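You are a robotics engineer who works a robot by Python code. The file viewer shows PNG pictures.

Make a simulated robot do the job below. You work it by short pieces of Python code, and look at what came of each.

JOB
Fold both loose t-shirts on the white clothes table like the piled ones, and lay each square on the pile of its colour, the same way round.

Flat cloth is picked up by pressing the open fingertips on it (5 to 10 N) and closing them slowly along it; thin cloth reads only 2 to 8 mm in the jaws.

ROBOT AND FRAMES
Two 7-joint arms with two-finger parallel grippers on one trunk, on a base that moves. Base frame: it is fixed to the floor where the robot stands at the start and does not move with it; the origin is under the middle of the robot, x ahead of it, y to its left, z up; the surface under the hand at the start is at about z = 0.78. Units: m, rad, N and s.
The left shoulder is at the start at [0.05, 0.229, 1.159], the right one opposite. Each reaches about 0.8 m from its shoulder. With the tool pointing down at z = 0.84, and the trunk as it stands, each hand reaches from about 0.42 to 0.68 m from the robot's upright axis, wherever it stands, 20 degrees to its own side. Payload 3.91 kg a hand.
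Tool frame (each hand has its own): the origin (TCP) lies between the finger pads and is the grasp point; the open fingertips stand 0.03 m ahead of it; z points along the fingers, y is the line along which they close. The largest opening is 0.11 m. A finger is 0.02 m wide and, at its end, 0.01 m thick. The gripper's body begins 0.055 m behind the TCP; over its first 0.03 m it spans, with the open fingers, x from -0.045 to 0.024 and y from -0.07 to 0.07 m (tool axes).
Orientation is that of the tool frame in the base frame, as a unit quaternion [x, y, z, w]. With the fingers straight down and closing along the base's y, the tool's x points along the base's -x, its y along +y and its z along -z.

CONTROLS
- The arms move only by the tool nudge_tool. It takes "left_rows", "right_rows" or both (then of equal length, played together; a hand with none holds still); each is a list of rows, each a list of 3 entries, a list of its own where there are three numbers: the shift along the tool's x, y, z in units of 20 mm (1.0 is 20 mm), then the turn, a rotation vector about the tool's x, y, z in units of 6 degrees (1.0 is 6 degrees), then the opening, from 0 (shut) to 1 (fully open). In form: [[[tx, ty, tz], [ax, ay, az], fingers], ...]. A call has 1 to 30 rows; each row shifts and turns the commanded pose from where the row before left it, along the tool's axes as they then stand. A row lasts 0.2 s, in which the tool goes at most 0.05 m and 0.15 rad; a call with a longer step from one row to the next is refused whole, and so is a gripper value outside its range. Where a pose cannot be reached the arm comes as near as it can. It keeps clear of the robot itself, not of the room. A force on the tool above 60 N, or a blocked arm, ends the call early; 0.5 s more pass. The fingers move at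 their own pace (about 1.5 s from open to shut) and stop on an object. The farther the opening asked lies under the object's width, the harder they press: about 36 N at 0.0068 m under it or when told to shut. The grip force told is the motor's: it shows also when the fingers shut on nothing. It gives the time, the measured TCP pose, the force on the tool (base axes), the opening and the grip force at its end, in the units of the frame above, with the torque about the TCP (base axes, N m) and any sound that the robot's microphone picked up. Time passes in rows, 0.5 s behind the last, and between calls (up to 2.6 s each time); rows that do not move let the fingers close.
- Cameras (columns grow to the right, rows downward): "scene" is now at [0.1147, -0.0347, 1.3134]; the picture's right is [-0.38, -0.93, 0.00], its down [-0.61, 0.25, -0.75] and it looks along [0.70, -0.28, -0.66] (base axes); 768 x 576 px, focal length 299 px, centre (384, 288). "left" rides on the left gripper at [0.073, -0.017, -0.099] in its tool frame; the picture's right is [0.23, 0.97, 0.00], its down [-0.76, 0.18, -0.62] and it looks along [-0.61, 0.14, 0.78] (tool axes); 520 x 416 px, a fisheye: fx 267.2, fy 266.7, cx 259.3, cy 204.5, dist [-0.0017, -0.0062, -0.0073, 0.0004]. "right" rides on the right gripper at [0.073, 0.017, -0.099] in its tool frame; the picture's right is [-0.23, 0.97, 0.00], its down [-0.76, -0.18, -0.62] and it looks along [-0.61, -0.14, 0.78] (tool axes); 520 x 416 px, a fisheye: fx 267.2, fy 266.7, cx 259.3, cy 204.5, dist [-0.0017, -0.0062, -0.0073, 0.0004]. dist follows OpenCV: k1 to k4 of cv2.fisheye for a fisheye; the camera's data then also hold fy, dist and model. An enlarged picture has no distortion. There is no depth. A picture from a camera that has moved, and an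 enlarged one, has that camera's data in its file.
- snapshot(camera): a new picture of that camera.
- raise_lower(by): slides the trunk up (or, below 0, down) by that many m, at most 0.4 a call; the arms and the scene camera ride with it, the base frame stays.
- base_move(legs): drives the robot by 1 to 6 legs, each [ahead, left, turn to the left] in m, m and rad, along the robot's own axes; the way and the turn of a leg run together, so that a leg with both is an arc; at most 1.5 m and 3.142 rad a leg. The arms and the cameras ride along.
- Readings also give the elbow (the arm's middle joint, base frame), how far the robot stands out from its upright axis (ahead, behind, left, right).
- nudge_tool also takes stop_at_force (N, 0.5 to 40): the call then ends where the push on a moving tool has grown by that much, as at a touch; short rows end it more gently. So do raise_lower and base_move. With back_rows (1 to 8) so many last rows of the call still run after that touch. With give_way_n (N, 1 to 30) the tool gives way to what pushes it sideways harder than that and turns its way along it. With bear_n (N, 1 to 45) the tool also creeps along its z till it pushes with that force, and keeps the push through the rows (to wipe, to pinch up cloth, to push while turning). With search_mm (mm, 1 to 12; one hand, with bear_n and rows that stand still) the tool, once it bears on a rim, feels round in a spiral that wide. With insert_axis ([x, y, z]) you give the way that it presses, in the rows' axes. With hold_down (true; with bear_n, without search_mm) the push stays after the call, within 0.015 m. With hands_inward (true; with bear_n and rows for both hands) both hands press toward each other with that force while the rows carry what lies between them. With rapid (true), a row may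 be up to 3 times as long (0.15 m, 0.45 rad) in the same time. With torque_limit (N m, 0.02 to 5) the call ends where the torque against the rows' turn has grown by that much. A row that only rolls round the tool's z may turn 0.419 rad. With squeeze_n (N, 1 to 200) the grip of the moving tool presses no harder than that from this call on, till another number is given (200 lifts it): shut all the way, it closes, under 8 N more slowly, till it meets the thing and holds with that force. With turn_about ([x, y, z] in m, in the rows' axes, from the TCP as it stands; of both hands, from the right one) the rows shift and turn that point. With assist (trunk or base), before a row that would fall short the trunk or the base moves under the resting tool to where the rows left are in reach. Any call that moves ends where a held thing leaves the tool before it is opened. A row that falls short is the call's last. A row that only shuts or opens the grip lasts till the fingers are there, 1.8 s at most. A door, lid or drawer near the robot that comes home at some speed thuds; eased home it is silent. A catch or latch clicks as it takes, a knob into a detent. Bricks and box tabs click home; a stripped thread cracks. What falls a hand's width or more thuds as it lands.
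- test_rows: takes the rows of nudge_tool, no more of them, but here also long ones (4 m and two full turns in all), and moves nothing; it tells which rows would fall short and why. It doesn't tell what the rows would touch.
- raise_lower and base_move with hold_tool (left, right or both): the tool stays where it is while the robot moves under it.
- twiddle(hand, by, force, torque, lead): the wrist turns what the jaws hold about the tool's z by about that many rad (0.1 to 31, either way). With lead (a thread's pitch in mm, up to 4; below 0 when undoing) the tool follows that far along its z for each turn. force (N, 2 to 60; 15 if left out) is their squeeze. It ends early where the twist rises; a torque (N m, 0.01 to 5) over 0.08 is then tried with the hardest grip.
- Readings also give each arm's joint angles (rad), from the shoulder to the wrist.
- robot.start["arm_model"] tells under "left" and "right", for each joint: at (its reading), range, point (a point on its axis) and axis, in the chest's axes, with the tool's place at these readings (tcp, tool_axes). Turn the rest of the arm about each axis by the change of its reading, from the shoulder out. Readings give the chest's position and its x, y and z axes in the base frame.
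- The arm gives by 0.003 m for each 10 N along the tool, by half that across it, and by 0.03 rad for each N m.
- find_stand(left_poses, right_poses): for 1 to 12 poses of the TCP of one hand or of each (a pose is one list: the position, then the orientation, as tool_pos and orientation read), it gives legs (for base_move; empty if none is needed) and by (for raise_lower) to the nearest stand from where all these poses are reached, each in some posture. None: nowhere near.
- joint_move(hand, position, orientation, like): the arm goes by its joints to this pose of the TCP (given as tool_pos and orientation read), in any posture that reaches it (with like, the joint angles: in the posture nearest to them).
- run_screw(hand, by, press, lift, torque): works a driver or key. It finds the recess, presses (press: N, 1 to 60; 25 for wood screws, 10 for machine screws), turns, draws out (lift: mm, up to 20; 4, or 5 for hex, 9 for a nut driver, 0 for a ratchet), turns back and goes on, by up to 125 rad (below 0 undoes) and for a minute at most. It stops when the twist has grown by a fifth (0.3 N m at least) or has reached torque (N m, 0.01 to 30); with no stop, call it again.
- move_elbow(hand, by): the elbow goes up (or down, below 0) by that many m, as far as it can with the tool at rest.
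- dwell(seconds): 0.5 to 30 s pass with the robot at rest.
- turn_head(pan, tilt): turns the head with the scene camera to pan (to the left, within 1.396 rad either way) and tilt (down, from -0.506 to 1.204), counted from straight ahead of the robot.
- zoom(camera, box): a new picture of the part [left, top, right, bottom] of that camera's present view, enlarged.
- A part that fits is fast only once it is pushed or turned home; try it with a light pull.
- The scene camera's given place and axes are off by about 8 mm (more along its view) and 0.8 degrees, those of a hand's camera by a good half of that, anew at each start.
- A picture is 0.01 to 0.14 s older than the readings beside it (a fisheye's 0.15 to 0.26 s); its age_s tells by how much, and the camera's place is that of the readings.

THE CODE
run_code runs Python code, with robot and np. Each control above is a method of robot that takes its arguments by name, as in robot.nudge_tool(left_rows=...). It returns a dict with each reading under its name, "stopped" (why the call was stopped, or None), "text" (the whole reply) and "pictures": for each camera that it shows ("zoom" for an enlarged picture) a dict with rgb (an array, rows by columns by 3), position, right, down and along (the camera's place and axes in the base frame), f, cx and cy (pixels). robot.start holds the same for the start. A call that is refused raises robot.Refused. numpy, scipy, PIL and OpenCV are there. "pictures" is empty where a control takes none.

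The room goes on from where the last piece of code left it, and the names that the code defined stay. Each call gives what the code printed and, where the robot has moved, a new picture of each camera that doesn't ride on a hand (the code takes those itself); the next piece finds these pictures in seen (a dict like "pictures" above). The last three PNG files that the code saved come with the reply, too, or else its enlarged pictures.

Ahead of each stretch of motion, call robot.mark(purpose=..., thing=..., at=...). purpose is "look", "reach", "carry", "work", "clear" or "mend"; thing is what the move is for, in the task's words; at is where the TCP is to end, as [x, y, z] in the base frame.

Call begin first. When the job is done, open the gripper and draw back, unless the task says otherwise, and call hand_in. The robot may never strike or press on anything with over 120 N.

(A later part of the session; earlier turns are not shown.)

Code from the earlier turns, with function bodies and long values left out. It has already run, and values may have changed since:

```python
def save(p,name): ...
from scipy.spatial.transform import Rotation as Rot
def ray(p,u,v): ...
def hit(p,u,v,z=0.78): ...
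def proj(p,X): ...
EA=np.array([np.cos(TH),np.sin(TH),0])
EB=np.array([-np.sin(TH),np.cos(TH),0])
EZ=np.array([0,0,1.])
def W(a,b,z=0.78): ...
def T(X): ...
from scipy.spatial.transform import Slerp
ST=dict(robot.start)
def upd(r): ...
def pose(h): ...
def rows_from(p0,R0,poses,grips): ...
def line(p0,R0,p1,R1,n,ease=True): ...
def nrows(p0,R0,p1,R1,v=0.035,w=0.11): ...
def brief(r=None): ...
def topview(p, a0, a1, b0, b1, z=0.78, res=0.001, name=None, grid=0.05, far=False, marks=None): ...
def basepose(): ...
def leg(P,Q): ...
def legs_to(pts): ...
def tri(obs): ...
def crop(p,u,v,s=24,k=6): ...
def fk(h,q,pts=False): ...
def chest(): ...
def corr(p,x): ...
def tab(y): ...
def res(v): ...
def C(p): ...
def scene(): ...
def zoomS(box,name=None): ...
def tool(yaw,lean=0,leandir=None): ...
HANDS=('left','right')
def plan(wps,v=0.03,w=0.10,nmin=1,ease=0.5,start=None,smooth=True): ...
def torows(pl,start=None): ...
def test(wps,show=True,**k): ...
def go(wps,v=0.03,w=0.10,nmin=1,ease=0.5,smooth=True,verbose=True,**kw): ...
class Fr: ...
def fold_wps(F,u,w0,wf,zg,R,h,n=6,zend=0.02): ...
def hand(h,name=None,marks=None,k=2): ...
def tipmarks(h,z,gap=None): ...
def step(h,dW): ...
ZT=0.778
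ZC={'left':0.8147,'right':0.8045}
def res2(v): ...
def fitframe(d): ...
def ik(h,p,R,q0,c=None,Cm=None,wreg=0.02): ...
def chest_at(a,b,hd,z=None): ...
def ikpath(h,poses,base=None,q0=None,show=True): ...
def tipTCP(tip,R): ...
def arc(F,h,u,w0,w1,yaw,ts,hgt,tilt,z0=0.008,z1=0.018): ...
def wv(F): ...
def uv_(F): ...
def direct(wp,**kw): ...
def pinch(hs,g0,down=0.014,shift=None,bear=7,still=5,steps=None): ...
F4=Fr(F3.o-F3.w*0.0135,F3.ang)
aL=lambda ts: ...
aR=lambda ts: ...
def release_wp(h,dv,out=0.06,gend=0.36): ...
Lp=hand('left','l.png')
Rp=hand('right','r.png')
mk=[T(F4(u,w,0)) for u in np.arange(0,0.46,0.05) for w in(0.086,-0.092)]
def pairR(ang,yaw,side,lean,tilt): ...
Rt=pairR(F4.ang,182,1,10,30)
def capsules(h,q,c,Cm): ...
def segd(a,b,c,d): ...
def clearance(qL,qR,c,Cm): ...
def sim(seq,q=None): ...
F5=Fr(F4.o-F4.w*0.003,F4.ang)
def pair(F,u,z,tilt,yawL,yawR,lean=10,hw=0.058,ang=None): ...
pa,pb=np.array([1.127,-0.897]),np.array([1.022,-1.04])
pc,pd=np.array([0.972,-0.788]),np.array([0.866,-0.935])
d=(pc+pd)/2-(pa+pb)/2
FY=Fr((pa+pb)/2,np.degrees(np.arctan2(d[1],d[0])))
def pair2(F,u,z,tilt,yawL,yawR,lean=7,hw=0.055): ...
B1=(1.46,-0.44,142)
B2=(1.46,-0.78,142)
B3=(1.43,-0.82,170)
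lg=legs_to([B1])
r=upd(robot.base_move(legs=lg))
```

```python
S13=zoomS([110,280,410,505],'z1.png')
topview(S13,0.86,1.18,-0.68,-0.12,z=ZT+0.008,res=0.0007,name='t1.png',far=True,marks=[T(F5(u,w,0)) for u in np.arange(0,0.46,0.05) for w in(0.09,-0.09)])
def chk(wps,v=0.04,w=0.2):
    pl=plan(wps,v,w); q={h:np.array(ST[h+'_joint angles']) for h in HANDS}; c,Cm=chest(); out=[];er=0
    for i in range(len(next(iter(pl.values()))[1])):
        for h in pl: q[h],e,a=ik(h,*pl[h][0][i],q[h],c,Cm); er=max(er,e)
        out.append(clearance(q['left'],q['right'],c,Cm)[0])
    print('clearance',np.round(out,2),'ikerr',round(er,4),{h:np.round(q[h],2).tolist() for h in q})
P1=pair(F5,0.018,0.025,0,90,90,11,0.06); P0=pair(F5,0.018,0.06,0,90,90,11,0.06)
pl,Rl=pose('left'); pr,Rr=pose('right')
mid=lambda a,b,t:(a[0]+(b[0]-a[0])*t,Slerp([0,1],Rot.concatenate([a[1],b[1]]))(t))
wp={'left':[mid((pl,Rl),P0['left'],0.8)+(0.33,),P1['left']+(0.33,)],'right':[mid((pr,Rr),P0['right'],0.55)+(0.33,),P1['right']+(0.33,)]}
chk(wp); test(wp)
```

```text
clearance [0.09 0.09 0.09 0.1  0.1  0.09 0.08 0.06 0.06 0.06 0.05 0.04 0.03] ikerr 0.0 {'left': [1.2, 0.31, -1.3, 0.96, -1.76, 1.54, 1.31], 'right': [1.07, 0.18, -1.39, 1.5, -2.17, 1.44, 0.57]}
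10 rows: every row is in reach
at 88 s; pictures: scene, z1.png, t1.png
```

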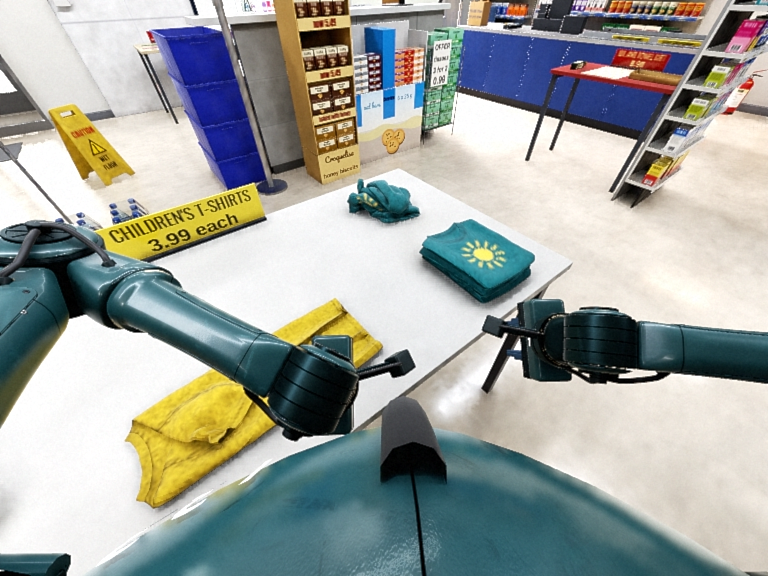

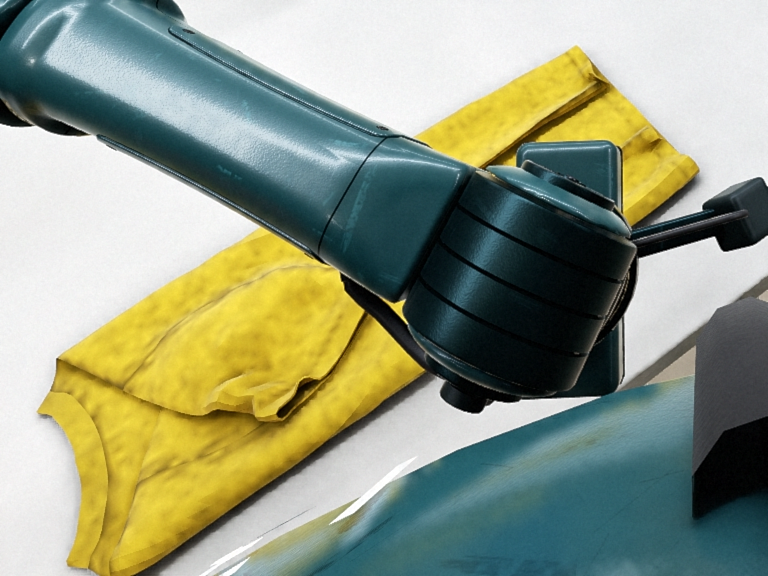

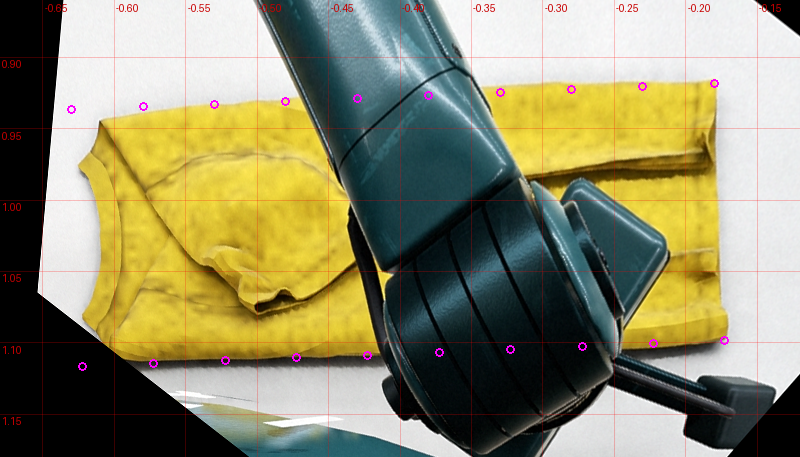

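```python
P1=pair(F5,0.021,0.028,0,90,90,11,0.06)
wp={'left':[mid((pl,Rl),P0['left'],0.8)+(0.33,),P1['left']+(0.33,)],'right':[mid((pr,Rr),P0['right'],0.55)+(0.33,),P1['right']+(0.33,)]}
r=go(wp,v=0.028,w=0.10)
Lp=hand('left','l.png',tipmarks('left',ZC['left']-0.03+0.005)); Rp=hand('right','r.png',tipmarks('right',ZC['right']-0.03+0.005)); S14=zoomS([250,200,490,380],'z1.png')
```

```text
left T [ 0.9439 -0.2005  0.8418] F [-0.1, 0.2, 0.2] gap 0.0355 grip 0.0 q [1.192, 0.321, -1.276, 0.99, -1.775, 1.559, 1.319] elb [ 1.0099 -0.4833  1.0541]
right T [ 1.0744 -0.1948  0.8324] F [0.1, 0.3, -0.1] gap 0.0362 grip 0.0 q [1.075, 0.173, -1.391, 1.499, -2.168, 1.454, 0.581] elb [ 1.3659 -0.0349  1.0161]
t 93.0 base [ 1.4601 -0.4434] hd 142.4 chest z 1.1595 out [0.64, 0.3, 0.38, 0.32] head [0.0, 0.799]
err {'left': ([0.0004, -0.0004, -0.0003], np.float64(0.1)), 'right': ([-0.0004, -0.0002, 0.0005], np.float64(0.4))}
at 93 s; pictures: scene, l.png, r.png, z1.png
```

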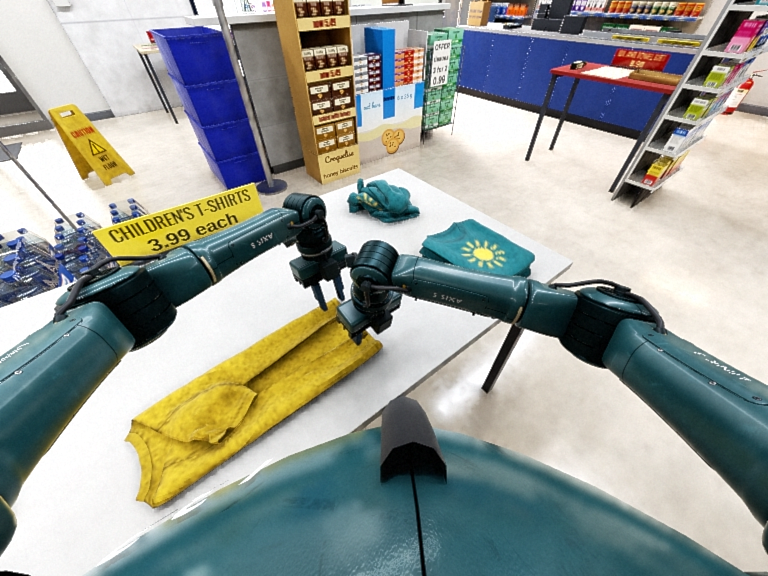

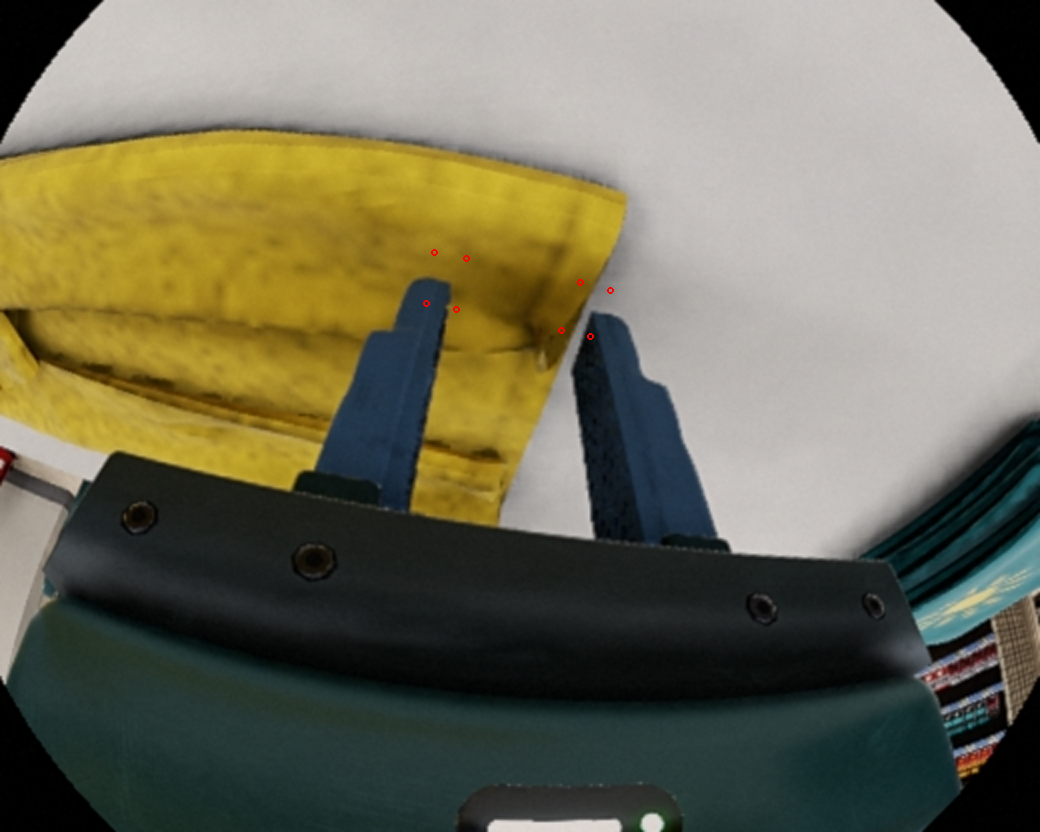

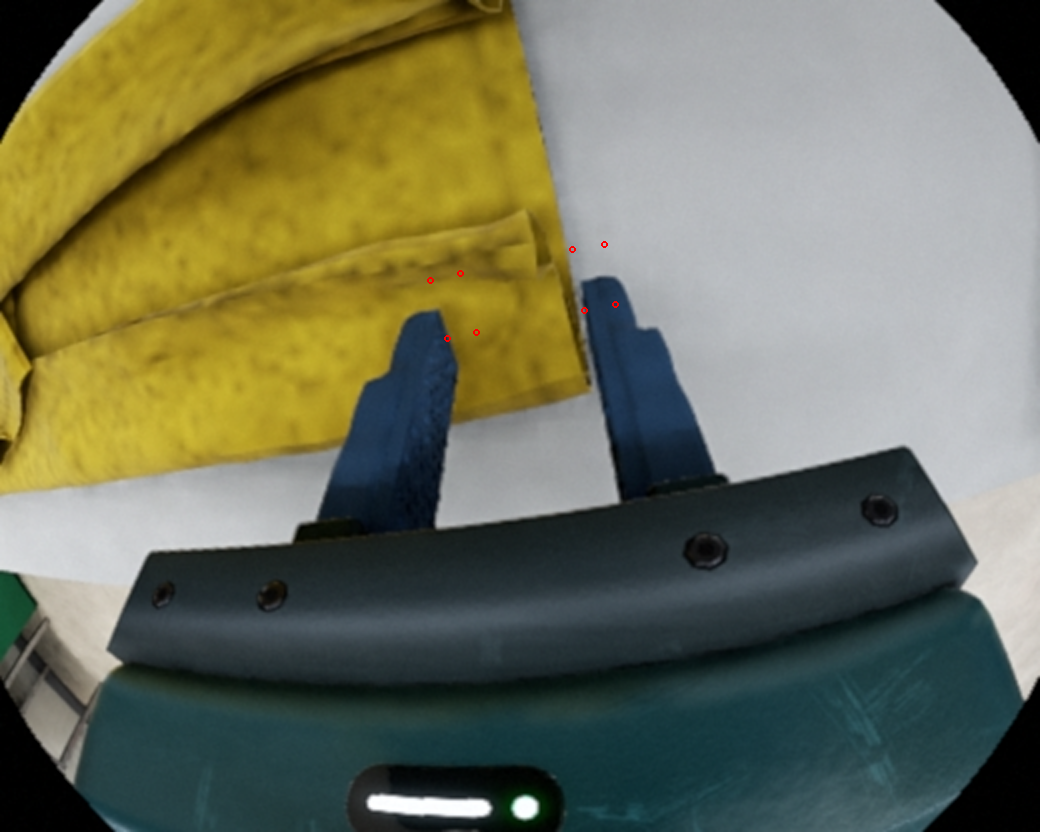

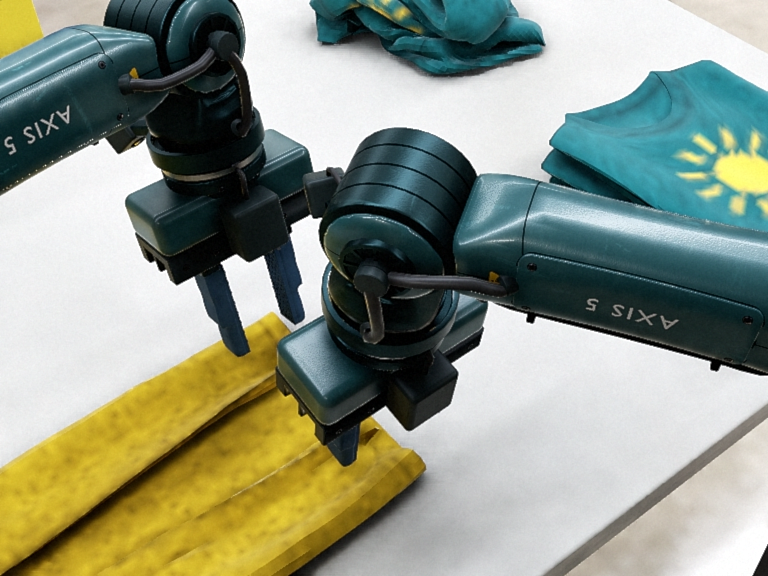

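```python
r=pinch(HANDS,0.33,down=0.018,shift={'left':-wv(F5)*0.005+uv_(F5)*0.001,'right':uv_(F5)*0.003},still=4)
print(ST['left_ft_torque'],ST['right_ft_torque'])
Lp=hand('left','l.png'); Rp=hand('right','r.png'); S15=zoomS([110,280,410,505],'z1.png')
```

```text
left T [ 0.9445 -0.2003  0.8176] F [-0.6, 0.2, 7.1] gap 0.0077 grip 9.1 q [1.161, 0.304, -1.29, 0.946, -1.794, 1.508, 1.293] elb [ 1.015  -0.4802  1.0441]
right T [ 1.0684 -0.1982  0.8077] F [0.2, 0.4, 7.0] gap 0.007 grip 7.0 q [1.045, 0.147, -1.417, 1.428, -2.194, 1.395, 0.555] elb [ 1.363  -0.0447  1.0069]
t 100.7 base [ 1.4601 -0.4434] hd 142.4 chest z 1.1598 out [0.64, 0.3, 0.38, 0.31] head [0.0, 0.799]
[0.02, 0.07, 0.0] [-0.03, 0.0, 0.0]
at 103 s; pictures: scene, l.png, r.png, z1.png
```

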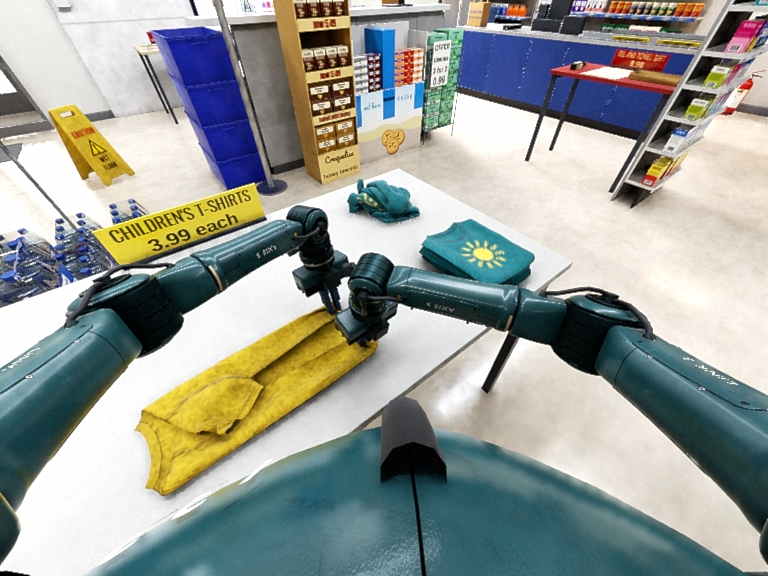

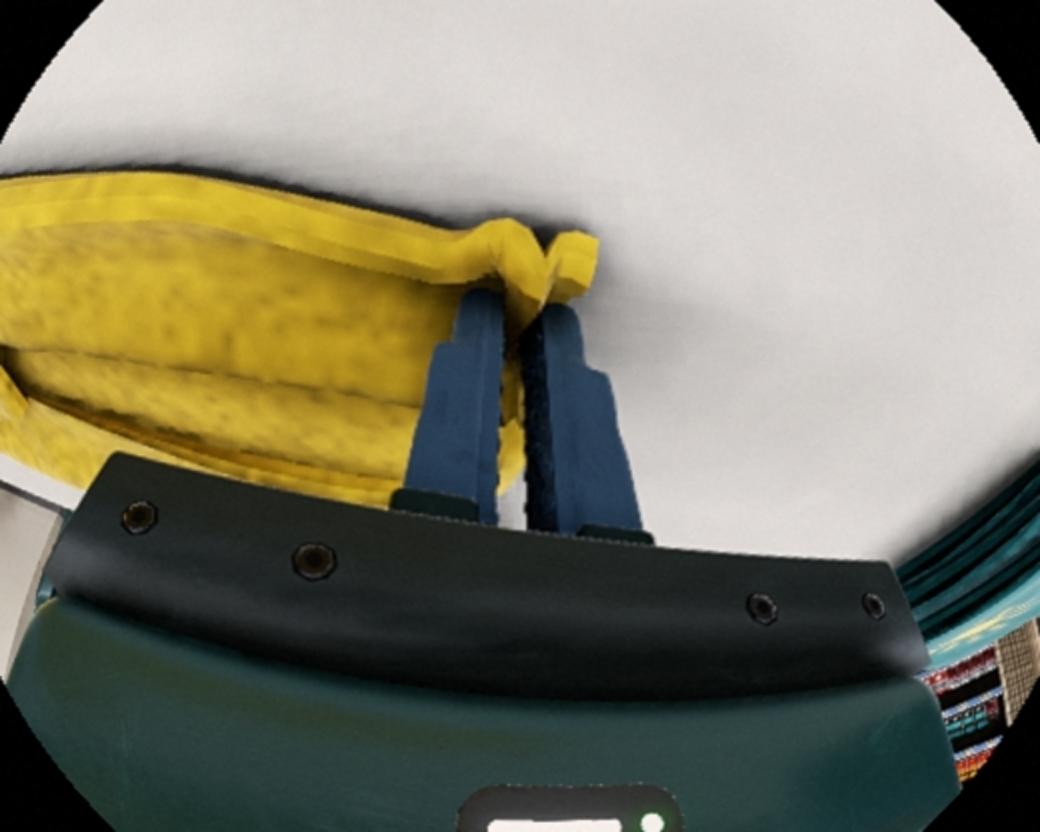

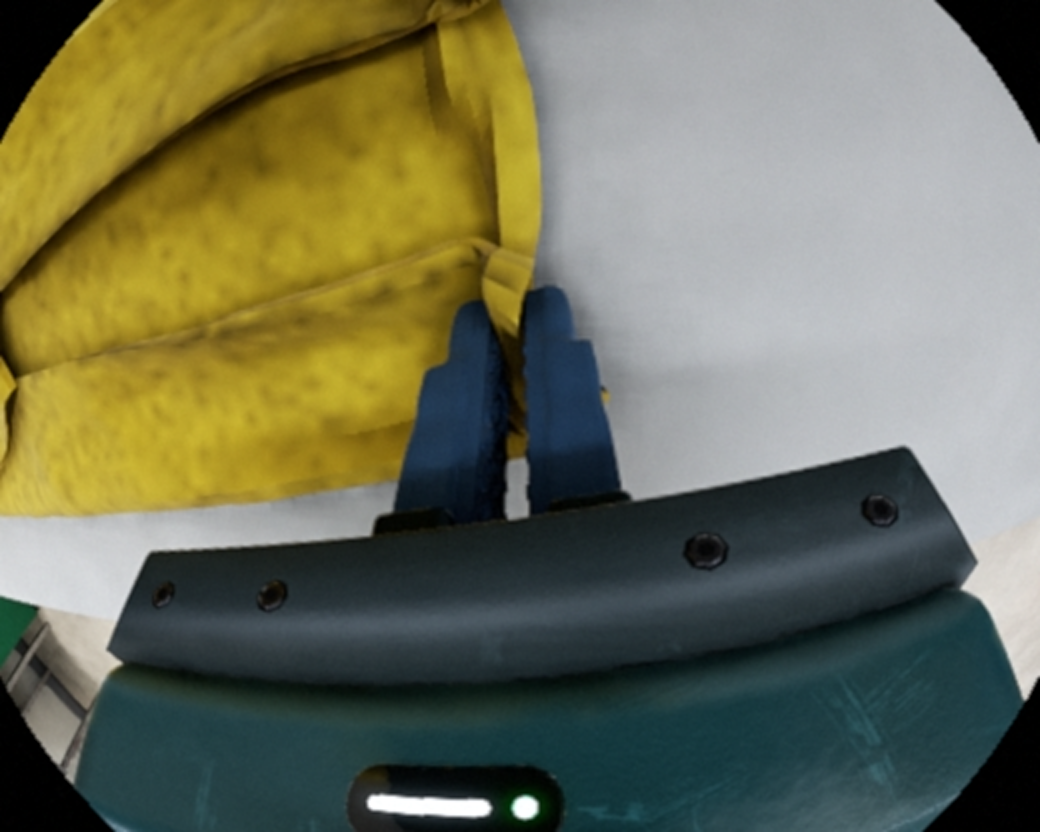

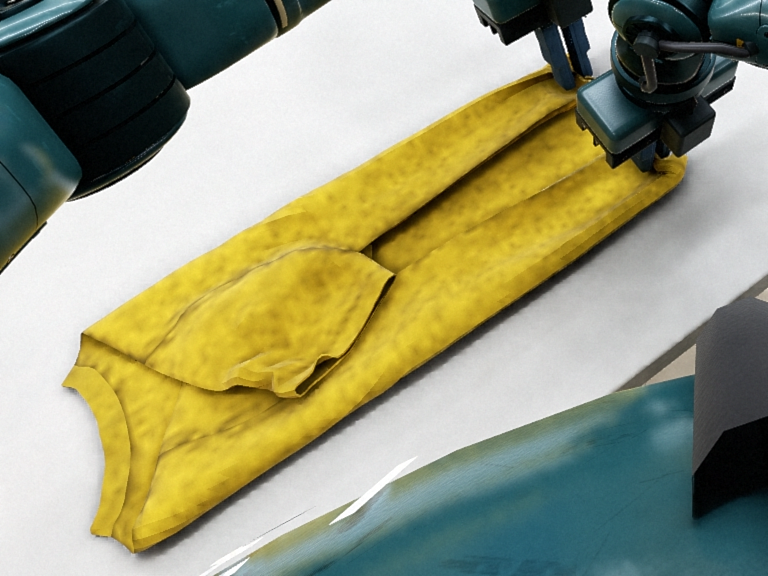

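```python
nk=[F5.inv(T(hit(S15,*uv,ZT+0.004))) for uv in[(62,386),(91,533),(82,333),(136,551)]]; print(nk)
F6=Fr(F5.o+F5.u*(np.mean([nk[0][0],nk[1][0]])-0.45),F5.ang)
def tip(h): p,R=pose(h); return p+R.apply([0,0,0.03])
G={h:F6.inv(T(tip(h))) for h in HANDS}; print(G)
def pairG(F,u,z,tilt,dw=0,shift=np.zeros(3)):
    out={}
    for h,sg in(('left',-1),('right',1)):
        R=pairR(F.ang,F.ang+90,sg,11,tilt); out[h]=(tipTCP(F(u,G[h][1]+dw,ZC[h]-0.03+z),R)+shift,R)
    return out
def wl_(lst,g=0): return {h:[x[h]+(g,) for x in lst] for h in HANDS}
DB=0.27; sh=-uv_(F6)*DB
up=[pairG(F6,0.042,0.035,0),pairG(F6,0.07,0.095,8)]
dn=lambda s:[pairG(F6,0.365,0.075,20,shift=s),pairG(F6,0.388,0.05,27,shift=s),pairG(F6,0.396,0.032,30,shift=s)]
test(wl_(up+dn(sh)+[pairG(F6,0.43,0.09,30,shift=sh),pairG(F6,0.41,0.0,0,shift=sh)]),v=0.03,w=0.12); chk(wl_(up+dn(sh)))
```

```text
[array([ 0.4331, -0.0609]), array([0.4363, 0.0457]), array([ 0.4153, -0.0923]), array([0.418 , 0.0729])]
{'left': array([ 0.0365, -0.0591]), 'right': array([0.0396, 0.0535])}
14 rows: every row is in reach
clearance [0.02 0.02 0.02 0.02 0.02 0.02] ikerr 0.0 {'left': [0.84, 0.91, -1.06, 1.65, -1.65, 1.06, 1.19], 'right': [1.14, -0.28, -1.72, 1.33, -2.43, 1.76, 0.89]}
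at 103 s; pictures: scene
```

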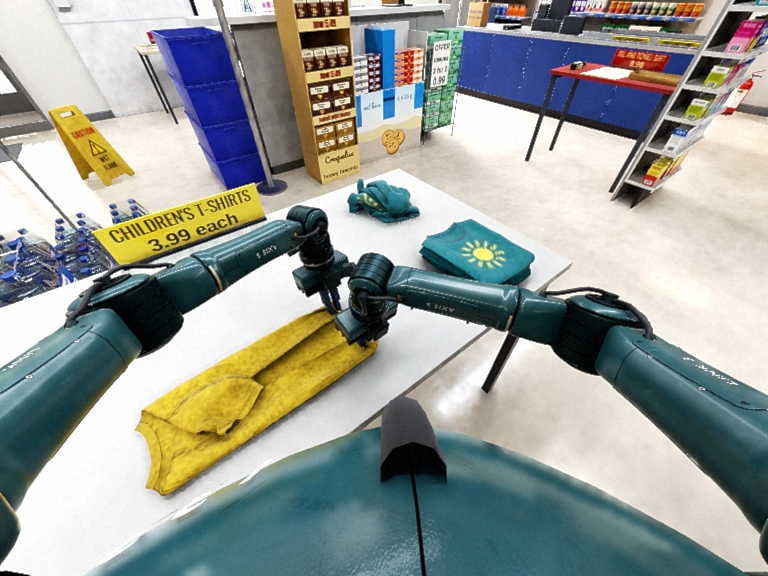

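```python
def pairG(F,u,z,tilt,dw=0,shift=np.zeros(3)):
    out={}
    for h,sg in(('left',-1),('right',1)):
        R=pairR(F.ang,F.ang+90,sg,11,tilt); out[h]=(tipTCP(F(u+G[h][0]-0.038,G[h][1]+dw,ZC[h]-0.03+z),R)+shift,R)
    return out
robot.mark(purpose='work',thing='yellow t-shirt: fold the hem up to the shoulders',at=F6(0.41,0,0.83).tolist())
r=go(wl_([pairG(F6,0.043,0.038,0),pairG(F6,0.072,0.098,8)]),v=0.02,w=0.06)
S16=zoomS([110,250,410,475],'z1.png')
P=basepose(); lg=legs_to([(P[0]+F6.u[0]*DB-0.004,P[1]+F6.u[1]*DB,np.degrees(P[2]))]); print(lg)
r=upd(robot.base_move(legs=lg)); brief(r); print({h:F6.inv(T(tip(h))) for h in HANDS})
S17=zoomS([220,200,520,425],'z2.png'); Lp=hand('left','l.png')
```

```text
left T [ 0.9448 -0.2385  0.908 ] F [0.2, 0.3, -0.5] gap 0.0077 grip 8.0 q [1.199, 0.567, -1.182, 1.36, -1.698, 1.571, 1.412] elb [ 0.9864 -0.5551  1.0681]
right T [ 1.0714 -0.2356  0.8979] F [-0.3, 0.1, 0.0] gap 0.0064 grip 5.6 q [1.199, 0.044, -1.408, 1.567, -2.178, 1.66, 0.731] elb [ 1.3266 -0.056   1.0501]
t 104.9 base [ 1.4601 -0.4434] hd 142.4 chest z 1.1596 out [0.61, 0.3, 0.45, 0.3] head [0.0, 0.799]
err {'left': ([-0.0011, -0.0002, -0.0039], np.float64(0.4)), 'right': ([0.0015, 0.0007, -0.0038], np.float64(0.2))}
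[[np.float64(-0.17036403590327504), np.float64(0.20929048154071517), 0.0]]
left T [ 0.9536 -0.5056  0.9081] F [0.5, 0.0, -0.3] gap 0.0077 grip 7.4 q [1.197, 0.567, -1.182, 1.361, -1.698, 1.571, 1.412] elb [ 0.9949 -0.8217  1.068 ]
right T [ 1.0792 -0.5023  0.8977] F [0.1, 0.4, -0.2] gap 0.0067 grip 5.8 q [1.199, 0.042, -1.408, 1.564, -2.178, 1.658, 0.73] elb [ 1.3356 -0.3237  1.05  ]
t 107.5 base [ 1.4686 -0.71  ] hd 142.2 chest z 1.1596 out [0.6, 0.3, 0.45, 0.3] head [0.0, 0.799]
{'left': array([ 0.3379, -0.0622]), 'right': array([0.3399, 0.0517])}
at 108 s; pictures: scene, z1.png, z2.png, l.png
```

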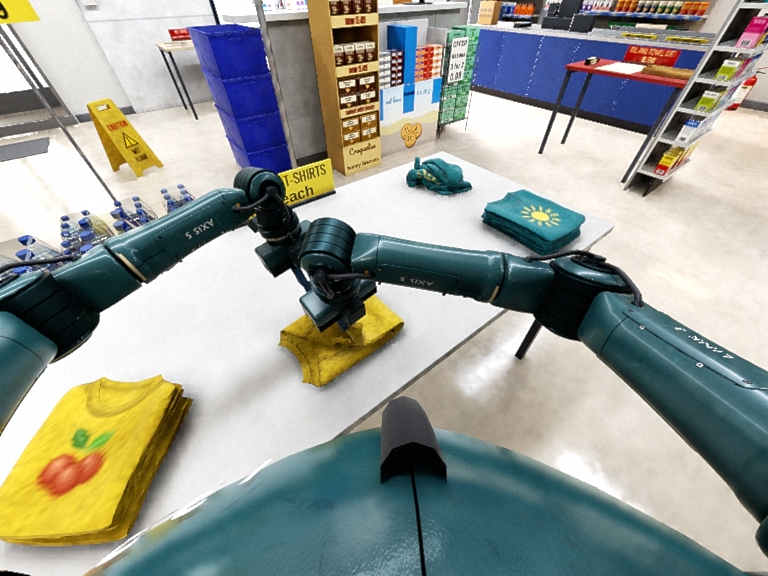

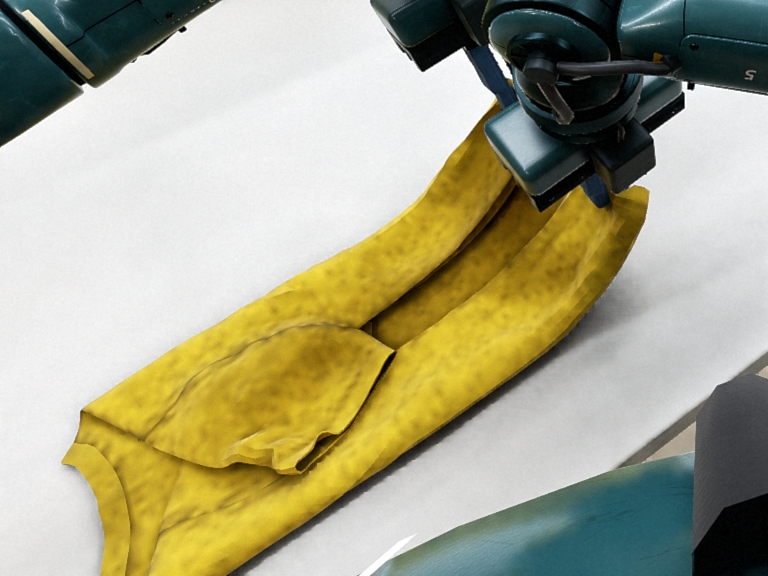

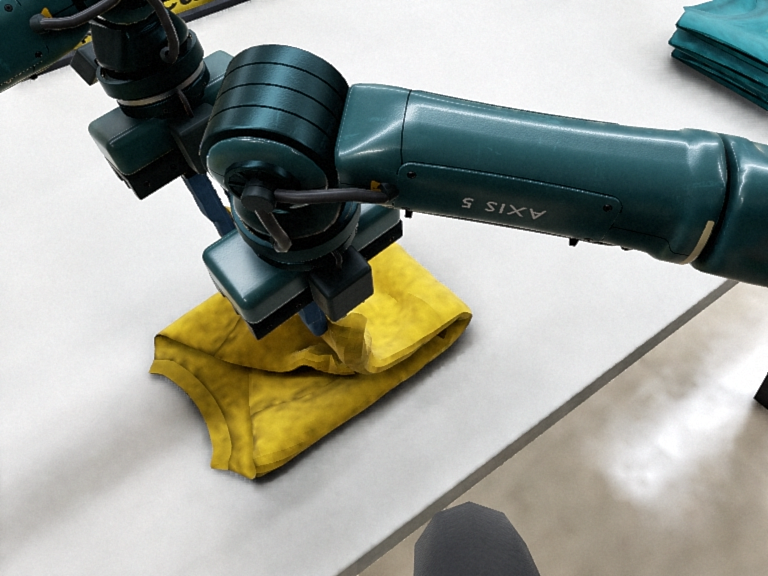

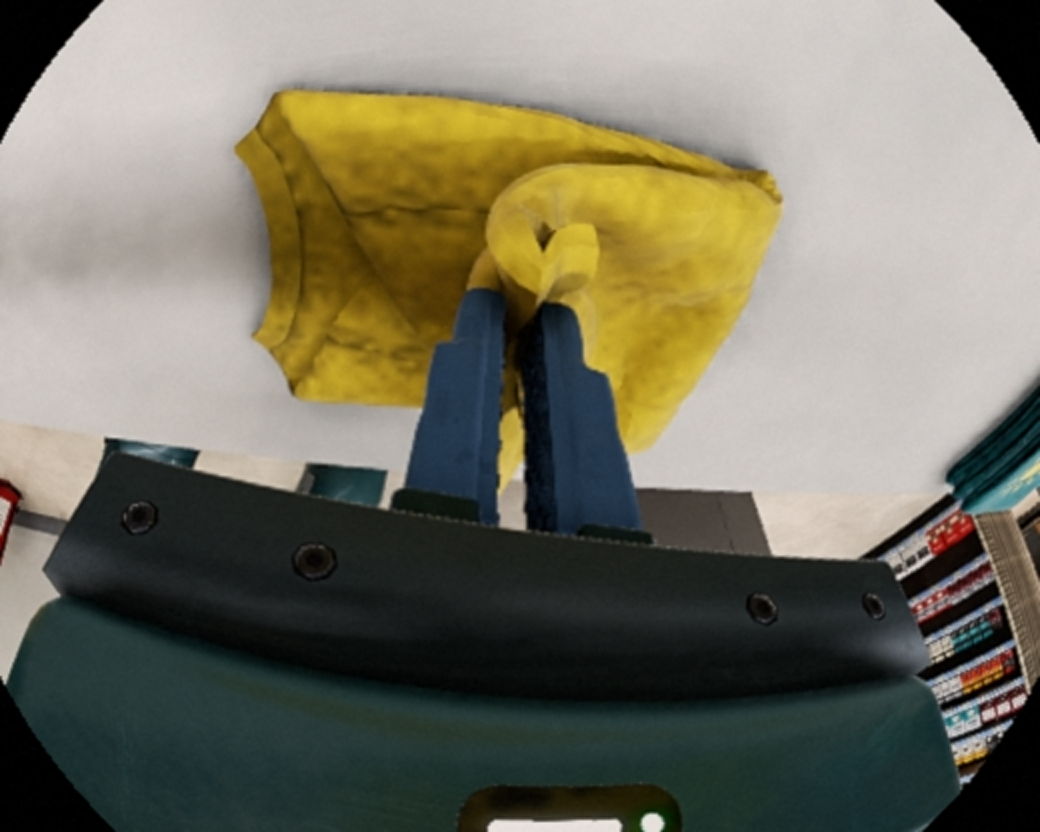

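```python
nk=[F6.inv(T(hit(S17,*uv,ZT+0.004))) for uv in[(150,371),(211,467),(155,337),(255,478)]]; print(nk,F6.inv(T(hit(S17,472,315,ZT+0.012))))
du=np.mean([nk[0][0],nk[1][0]])-0.45
lay=[pairG(F6,0.368+du,0.075,19,-0.004),pairG(F6,0.390+du,0.05,27,-0.005),pairG(F6,0.397+du,0.030,30,-0.005)]
t=test(wl_(lay),v=0.03,w=0.12)
if 'every row' in t:
    r=go(wl_(lay),v=0.016,w=0.06)
    Lp=hand('left','l.png'); Rp=hand('right','r.png'); S18=zoomS([220,230,480,425],'z1.png')
```

```text
[array([ 0.4462, -0.0624]), array([0.4502, 0.0454]), array([ 0.4272, -0.0913]), array([0.4297, 0.0742])] [0.2095 0.0726]
4 rows: every row is in reach
left T [ 0.9539 -0.5726  0.8401] F [1.2, 0.3, -0.7] gap 0.007 grip 6.1 q [0.836, 0.916, -1.059, 1.651, -1.653, 1.063, 1.18] elb [ 1.0211 -0.9496  1.0299]
right T [ 1.0786 -0.5706  0.8305] F [-0.1, 0.1, 0.1] gap 0.0064 grip 5.0 q [1.194, -0.304, -1.775, 1.309, -2.356, 1.728, 0.932] elb [ 1.2887 -0.4214  1.048 ]
t 109.7 base [ 1.4686 -0.7103] hd 142.2 chest z 1.159 out [0.54, 0.3, 0.54, 0.3] head [0.0, 0.799]
err {'left': ([-0.0008, -0.0006, -0.0001], np.float64(0.3)), 'right': ([-0.0003, -0.0006, 0.0005], np.float64(0.2))}
at 110 s; pictures: scene, l.png, r.png, z1.png
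```

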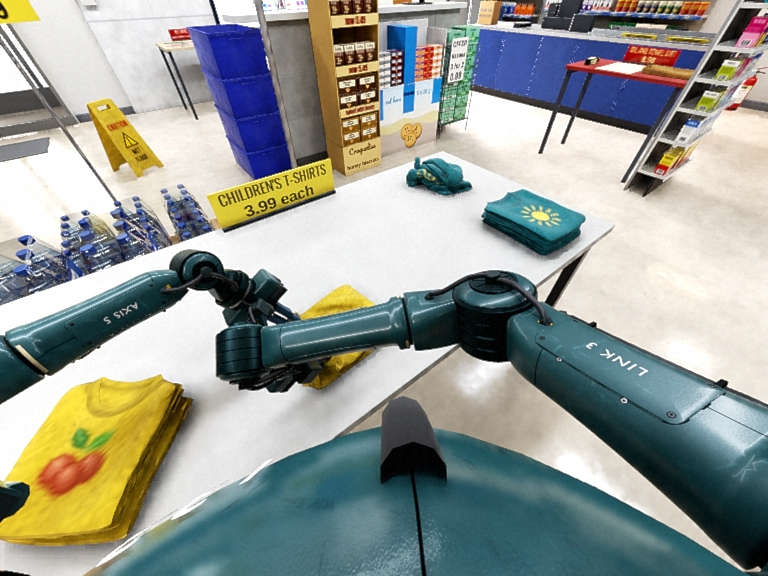

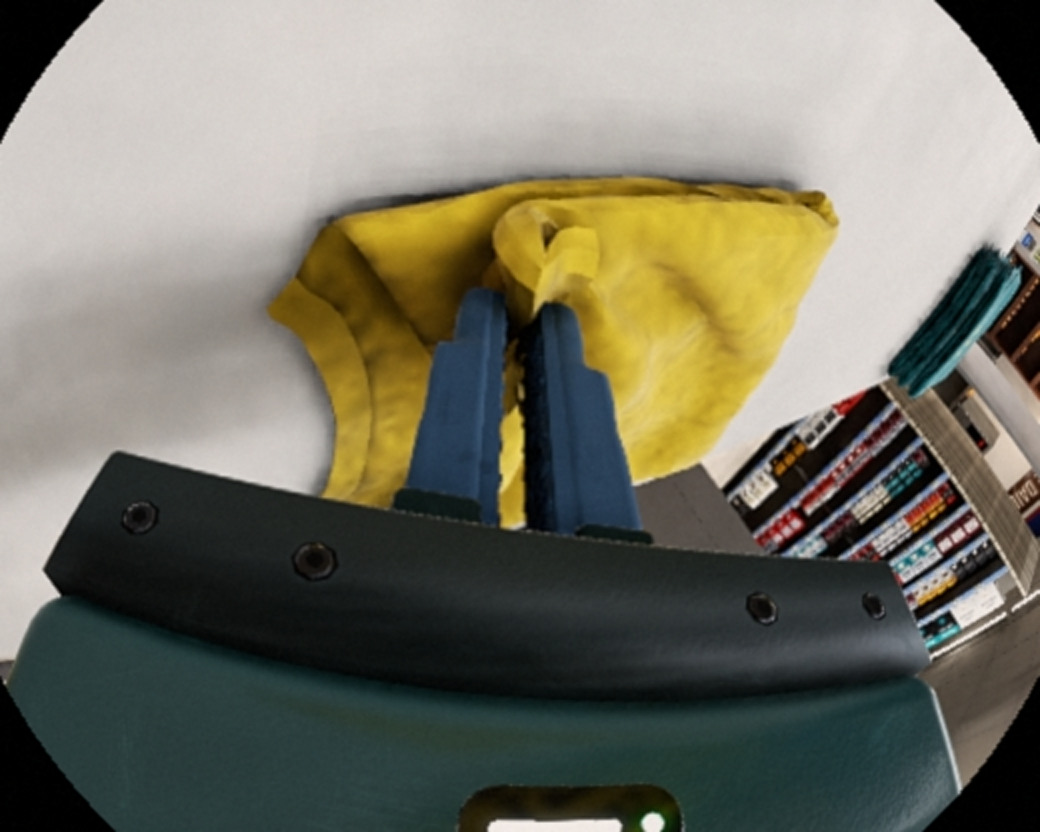

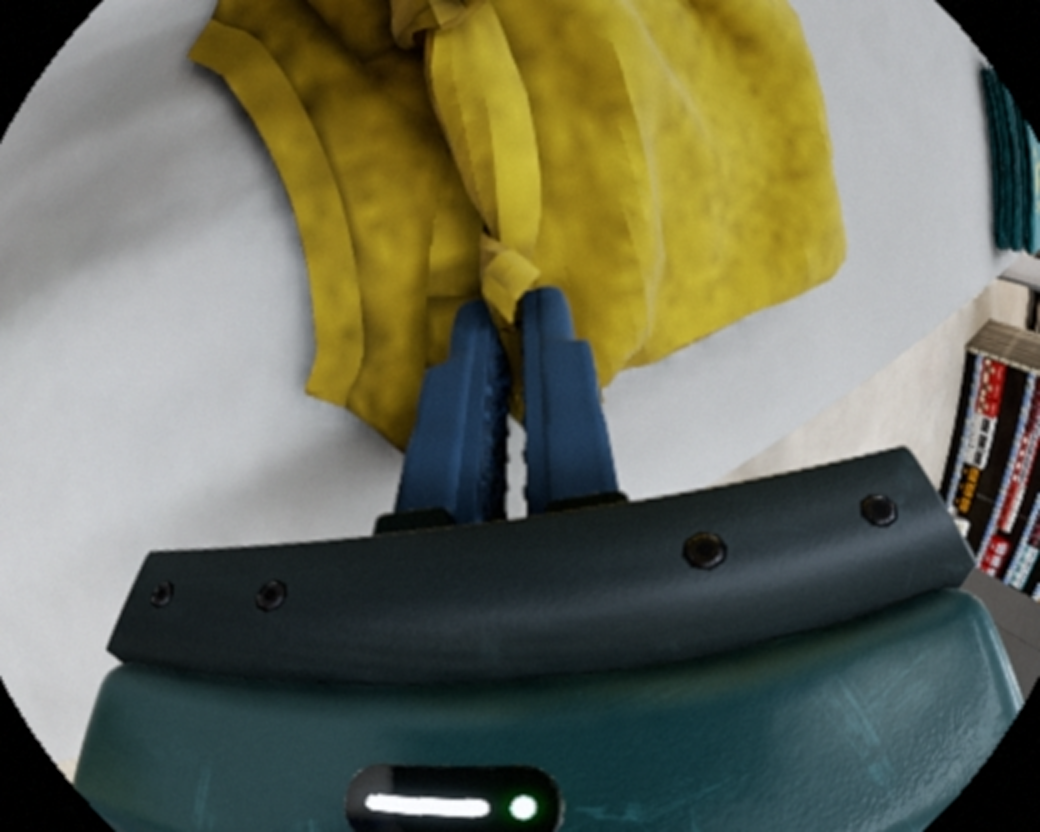

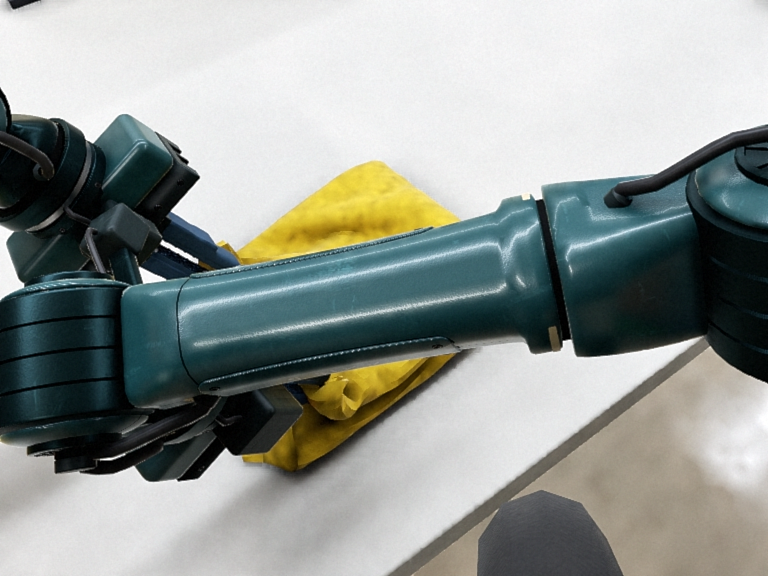

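```python
print(F6.inv(T(hit(S18,378,161,ZT+0.018))))
robot.mark(purpose='clear',thing='yellow t-shirt: hem',at=F6(0.42,0,0.87).tolist())
u0=0.399+du
seq=[(u0+0.002,0.030,30,0),(u0+0.002,0.032,30,0.17),(u0+0.004,0.034,30,0.30),(u0+0.010,0.036,29,0.40),(u0+0.020,0.040,26,0.42),(u0+0.030,0.047,22,0.42),(u0+0.036,0.056,16,0.42),(u0+0.034,0.062,10,0.42),(u0+0.025,0.062,4,0.42),(u0+0.018,0.058,0,0.42)]
wp={h:[pairG(F6,u,z,t,-0.005)[h]+(g,) for u,z,t,g in seq] for h in HANDS}
print(robot.test_rows(**{h+'_rows':rows_from(*pose(h),[(x[0],x[1]) for x in wp[h]],[x[2] for x in wp[h]]) for h in wp})['text'])
r=direct(wp)
Lp=hand('left','l.png'); Rp=hand('right','r.png'); S19=zoomS([220,230,480,425],'z1.png')
```

```text
[ 0.2378 -0.1008]
every row is in reach
left T [ 0.9555 -0.5772  0.872 ] F [0.5, -0.2, 0.4] gap 0.0461 grip 0.0 q [1.11, 0.71, -1.197, 1.496, -1.726, 1.627, 1.426] elb [ 0.9968 -0.87    1.056 ]
right T [ 1.0792 -0.5749  0.8612] F [-0.1, 0.1, -0.1] gap 0.0461 grip 0.0 q [1.14, -0.063, -1.475, 1.496, -2.145, 1.52, 0.817] elb [ 1.3231 -0.3561  1.032 ]
t 112.2 base [ 1.4686 -0.7103] hd 142.2 chest z 1.159 out [0.57, 0.3, 0.49, 0.3] head [0.0, 0.799]
at 112 s; pictures: scene, l.png, r.png, z1.png
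```

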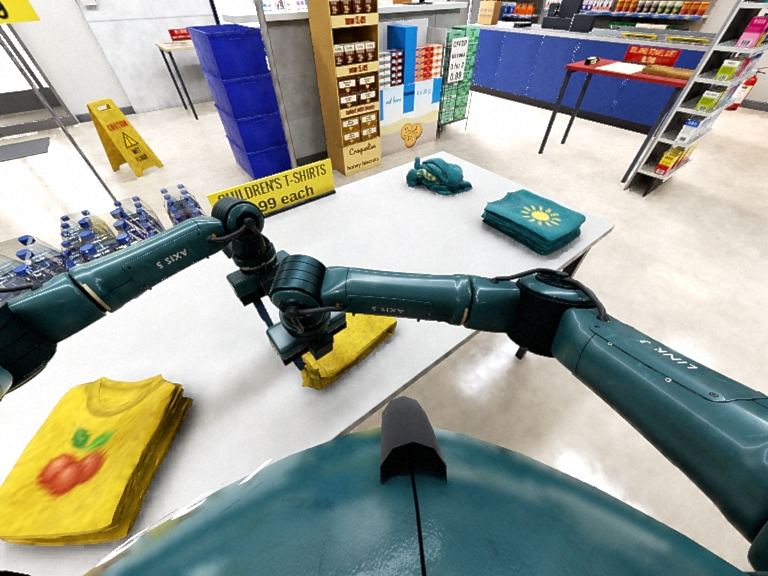

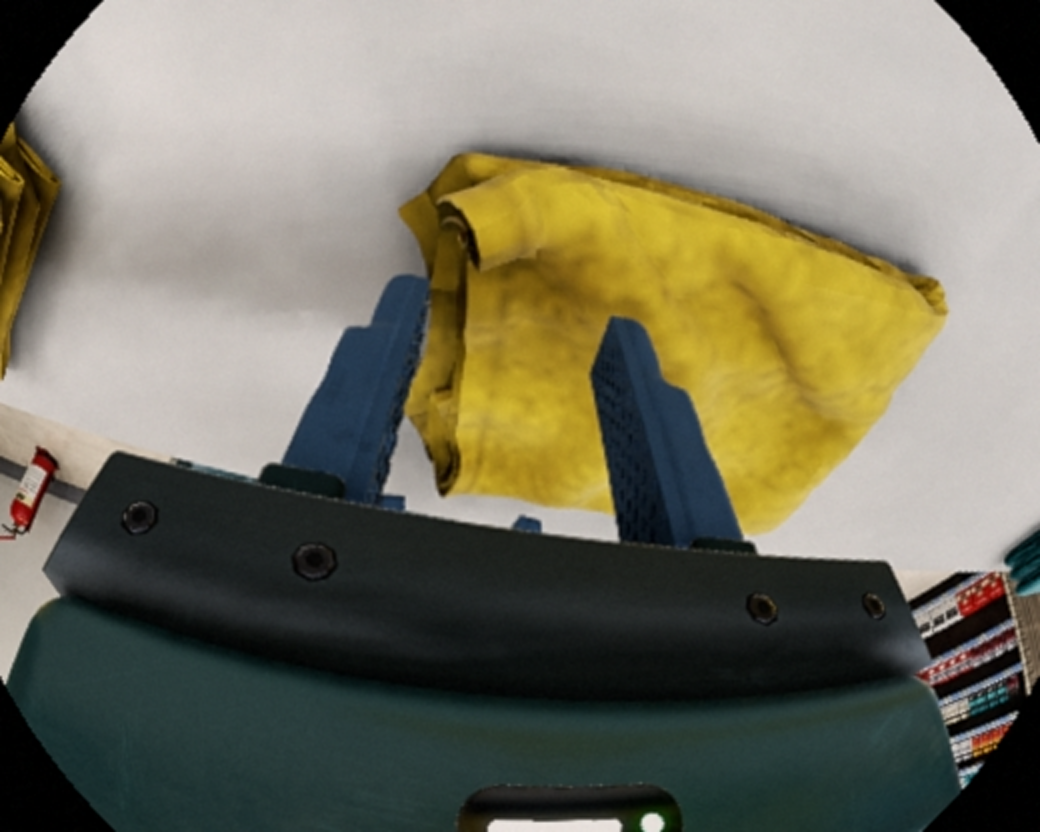

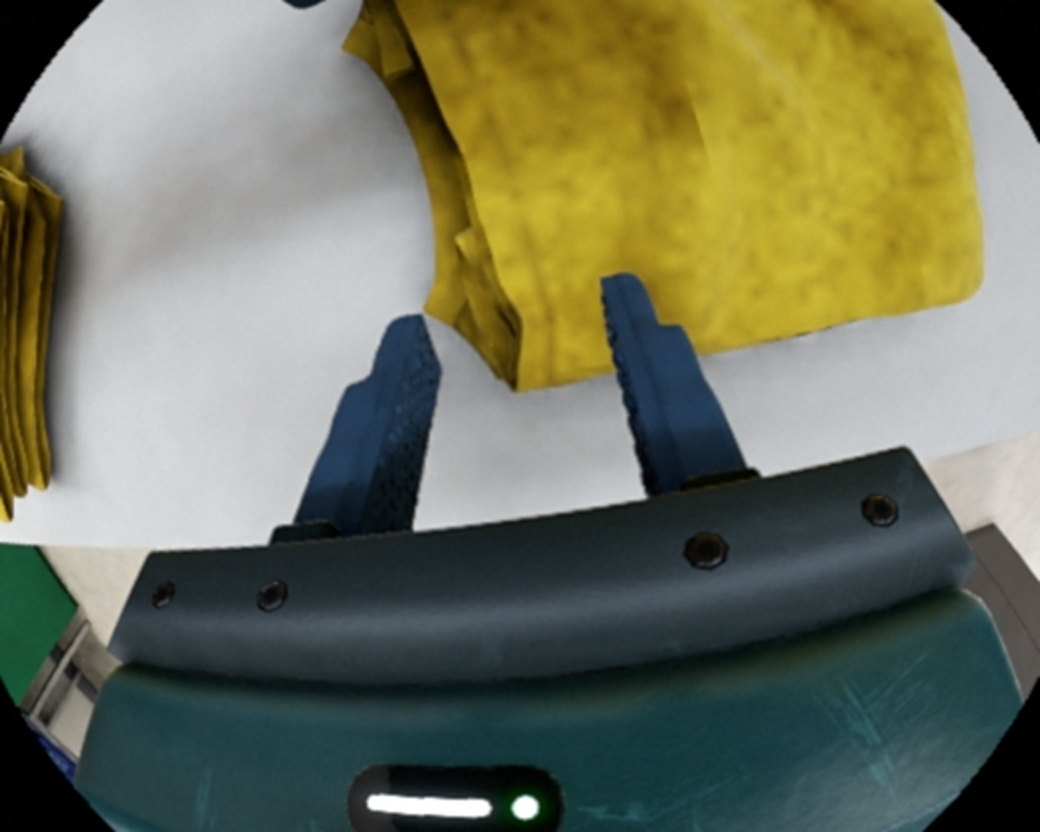

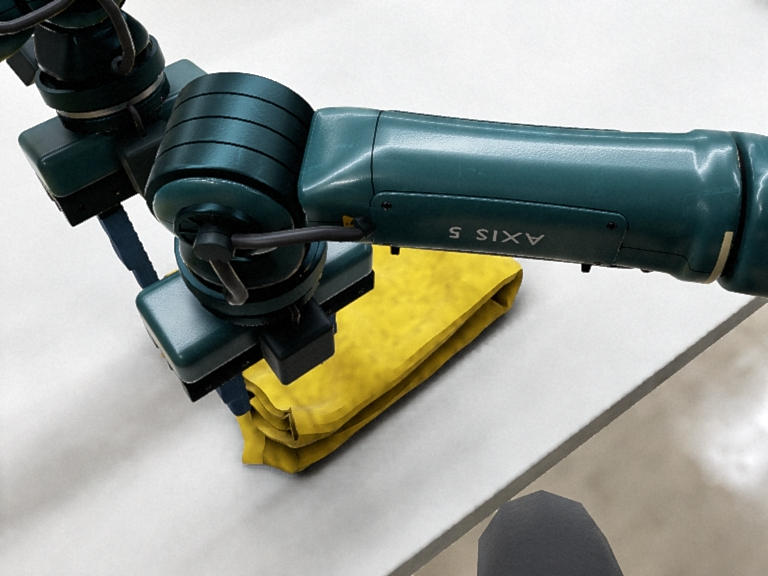

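```python
def tl(h,z): return [T(x) for x in tipmarks(h,z)]
topview(Lp,0.89,1.15,-0.66,-0.34,z=ZC['left']-0.03+0.003,res=0.0005,name='t1.png',far=True,grid=0.02,marks=tl('left',ZC['left']-0.03))
topview(Rp,0.89,1.15,-0.66,-0.34,z=ZC['right']-0.03+0.003,res=0.0005,name='t2.png',far=True,grid=0.02,marks=tl('right',ZC['right']-0.03))
for n,o in dict(neckF=[(Lp,200,105),(Rp,171,24)],neckN=[(Lp,204,208),(Rp,212,156),(S19,243,463)],hemN=[(Lp,223,248),(Rp,258,196),(S19,295,440)]).items():
    X,e=tri(o); print(n,T(X),F6.inv(T(X)),e)
print({h:F6.inv(T(tip(h))) for h in HANDS})
Lz=robot.zoom(camera='left',box=[170,55,330,183])['pictures']['zoom']; save(Lz,'z1.png')
```

```text
neckF [ 0.9697 -0.6243  0.7776] [ 0.4613 -0.0571] [array([-1.6,  0.2]), array([ 1.6, -0.7])]
neckN [ 1.0789 -0.6111  0.7853] [0.4526 0.0526] [array([-6.5, -2.4]), array([6.5, 2.2]), array([ 2.1, -5.7])]
hemN [ 1.1024 -0.5814  0.8136] [0.4239 0.0773] [array([-4. , -1.7]), array([3.7, 1.2]), array([ 2. , -3.7])]
{'left': array([ 0.4134, -0.0635]), 'right': array([0.4166, 0.0488])}
at 112 s; pictures: t1.png, t2.png, z1.png
```

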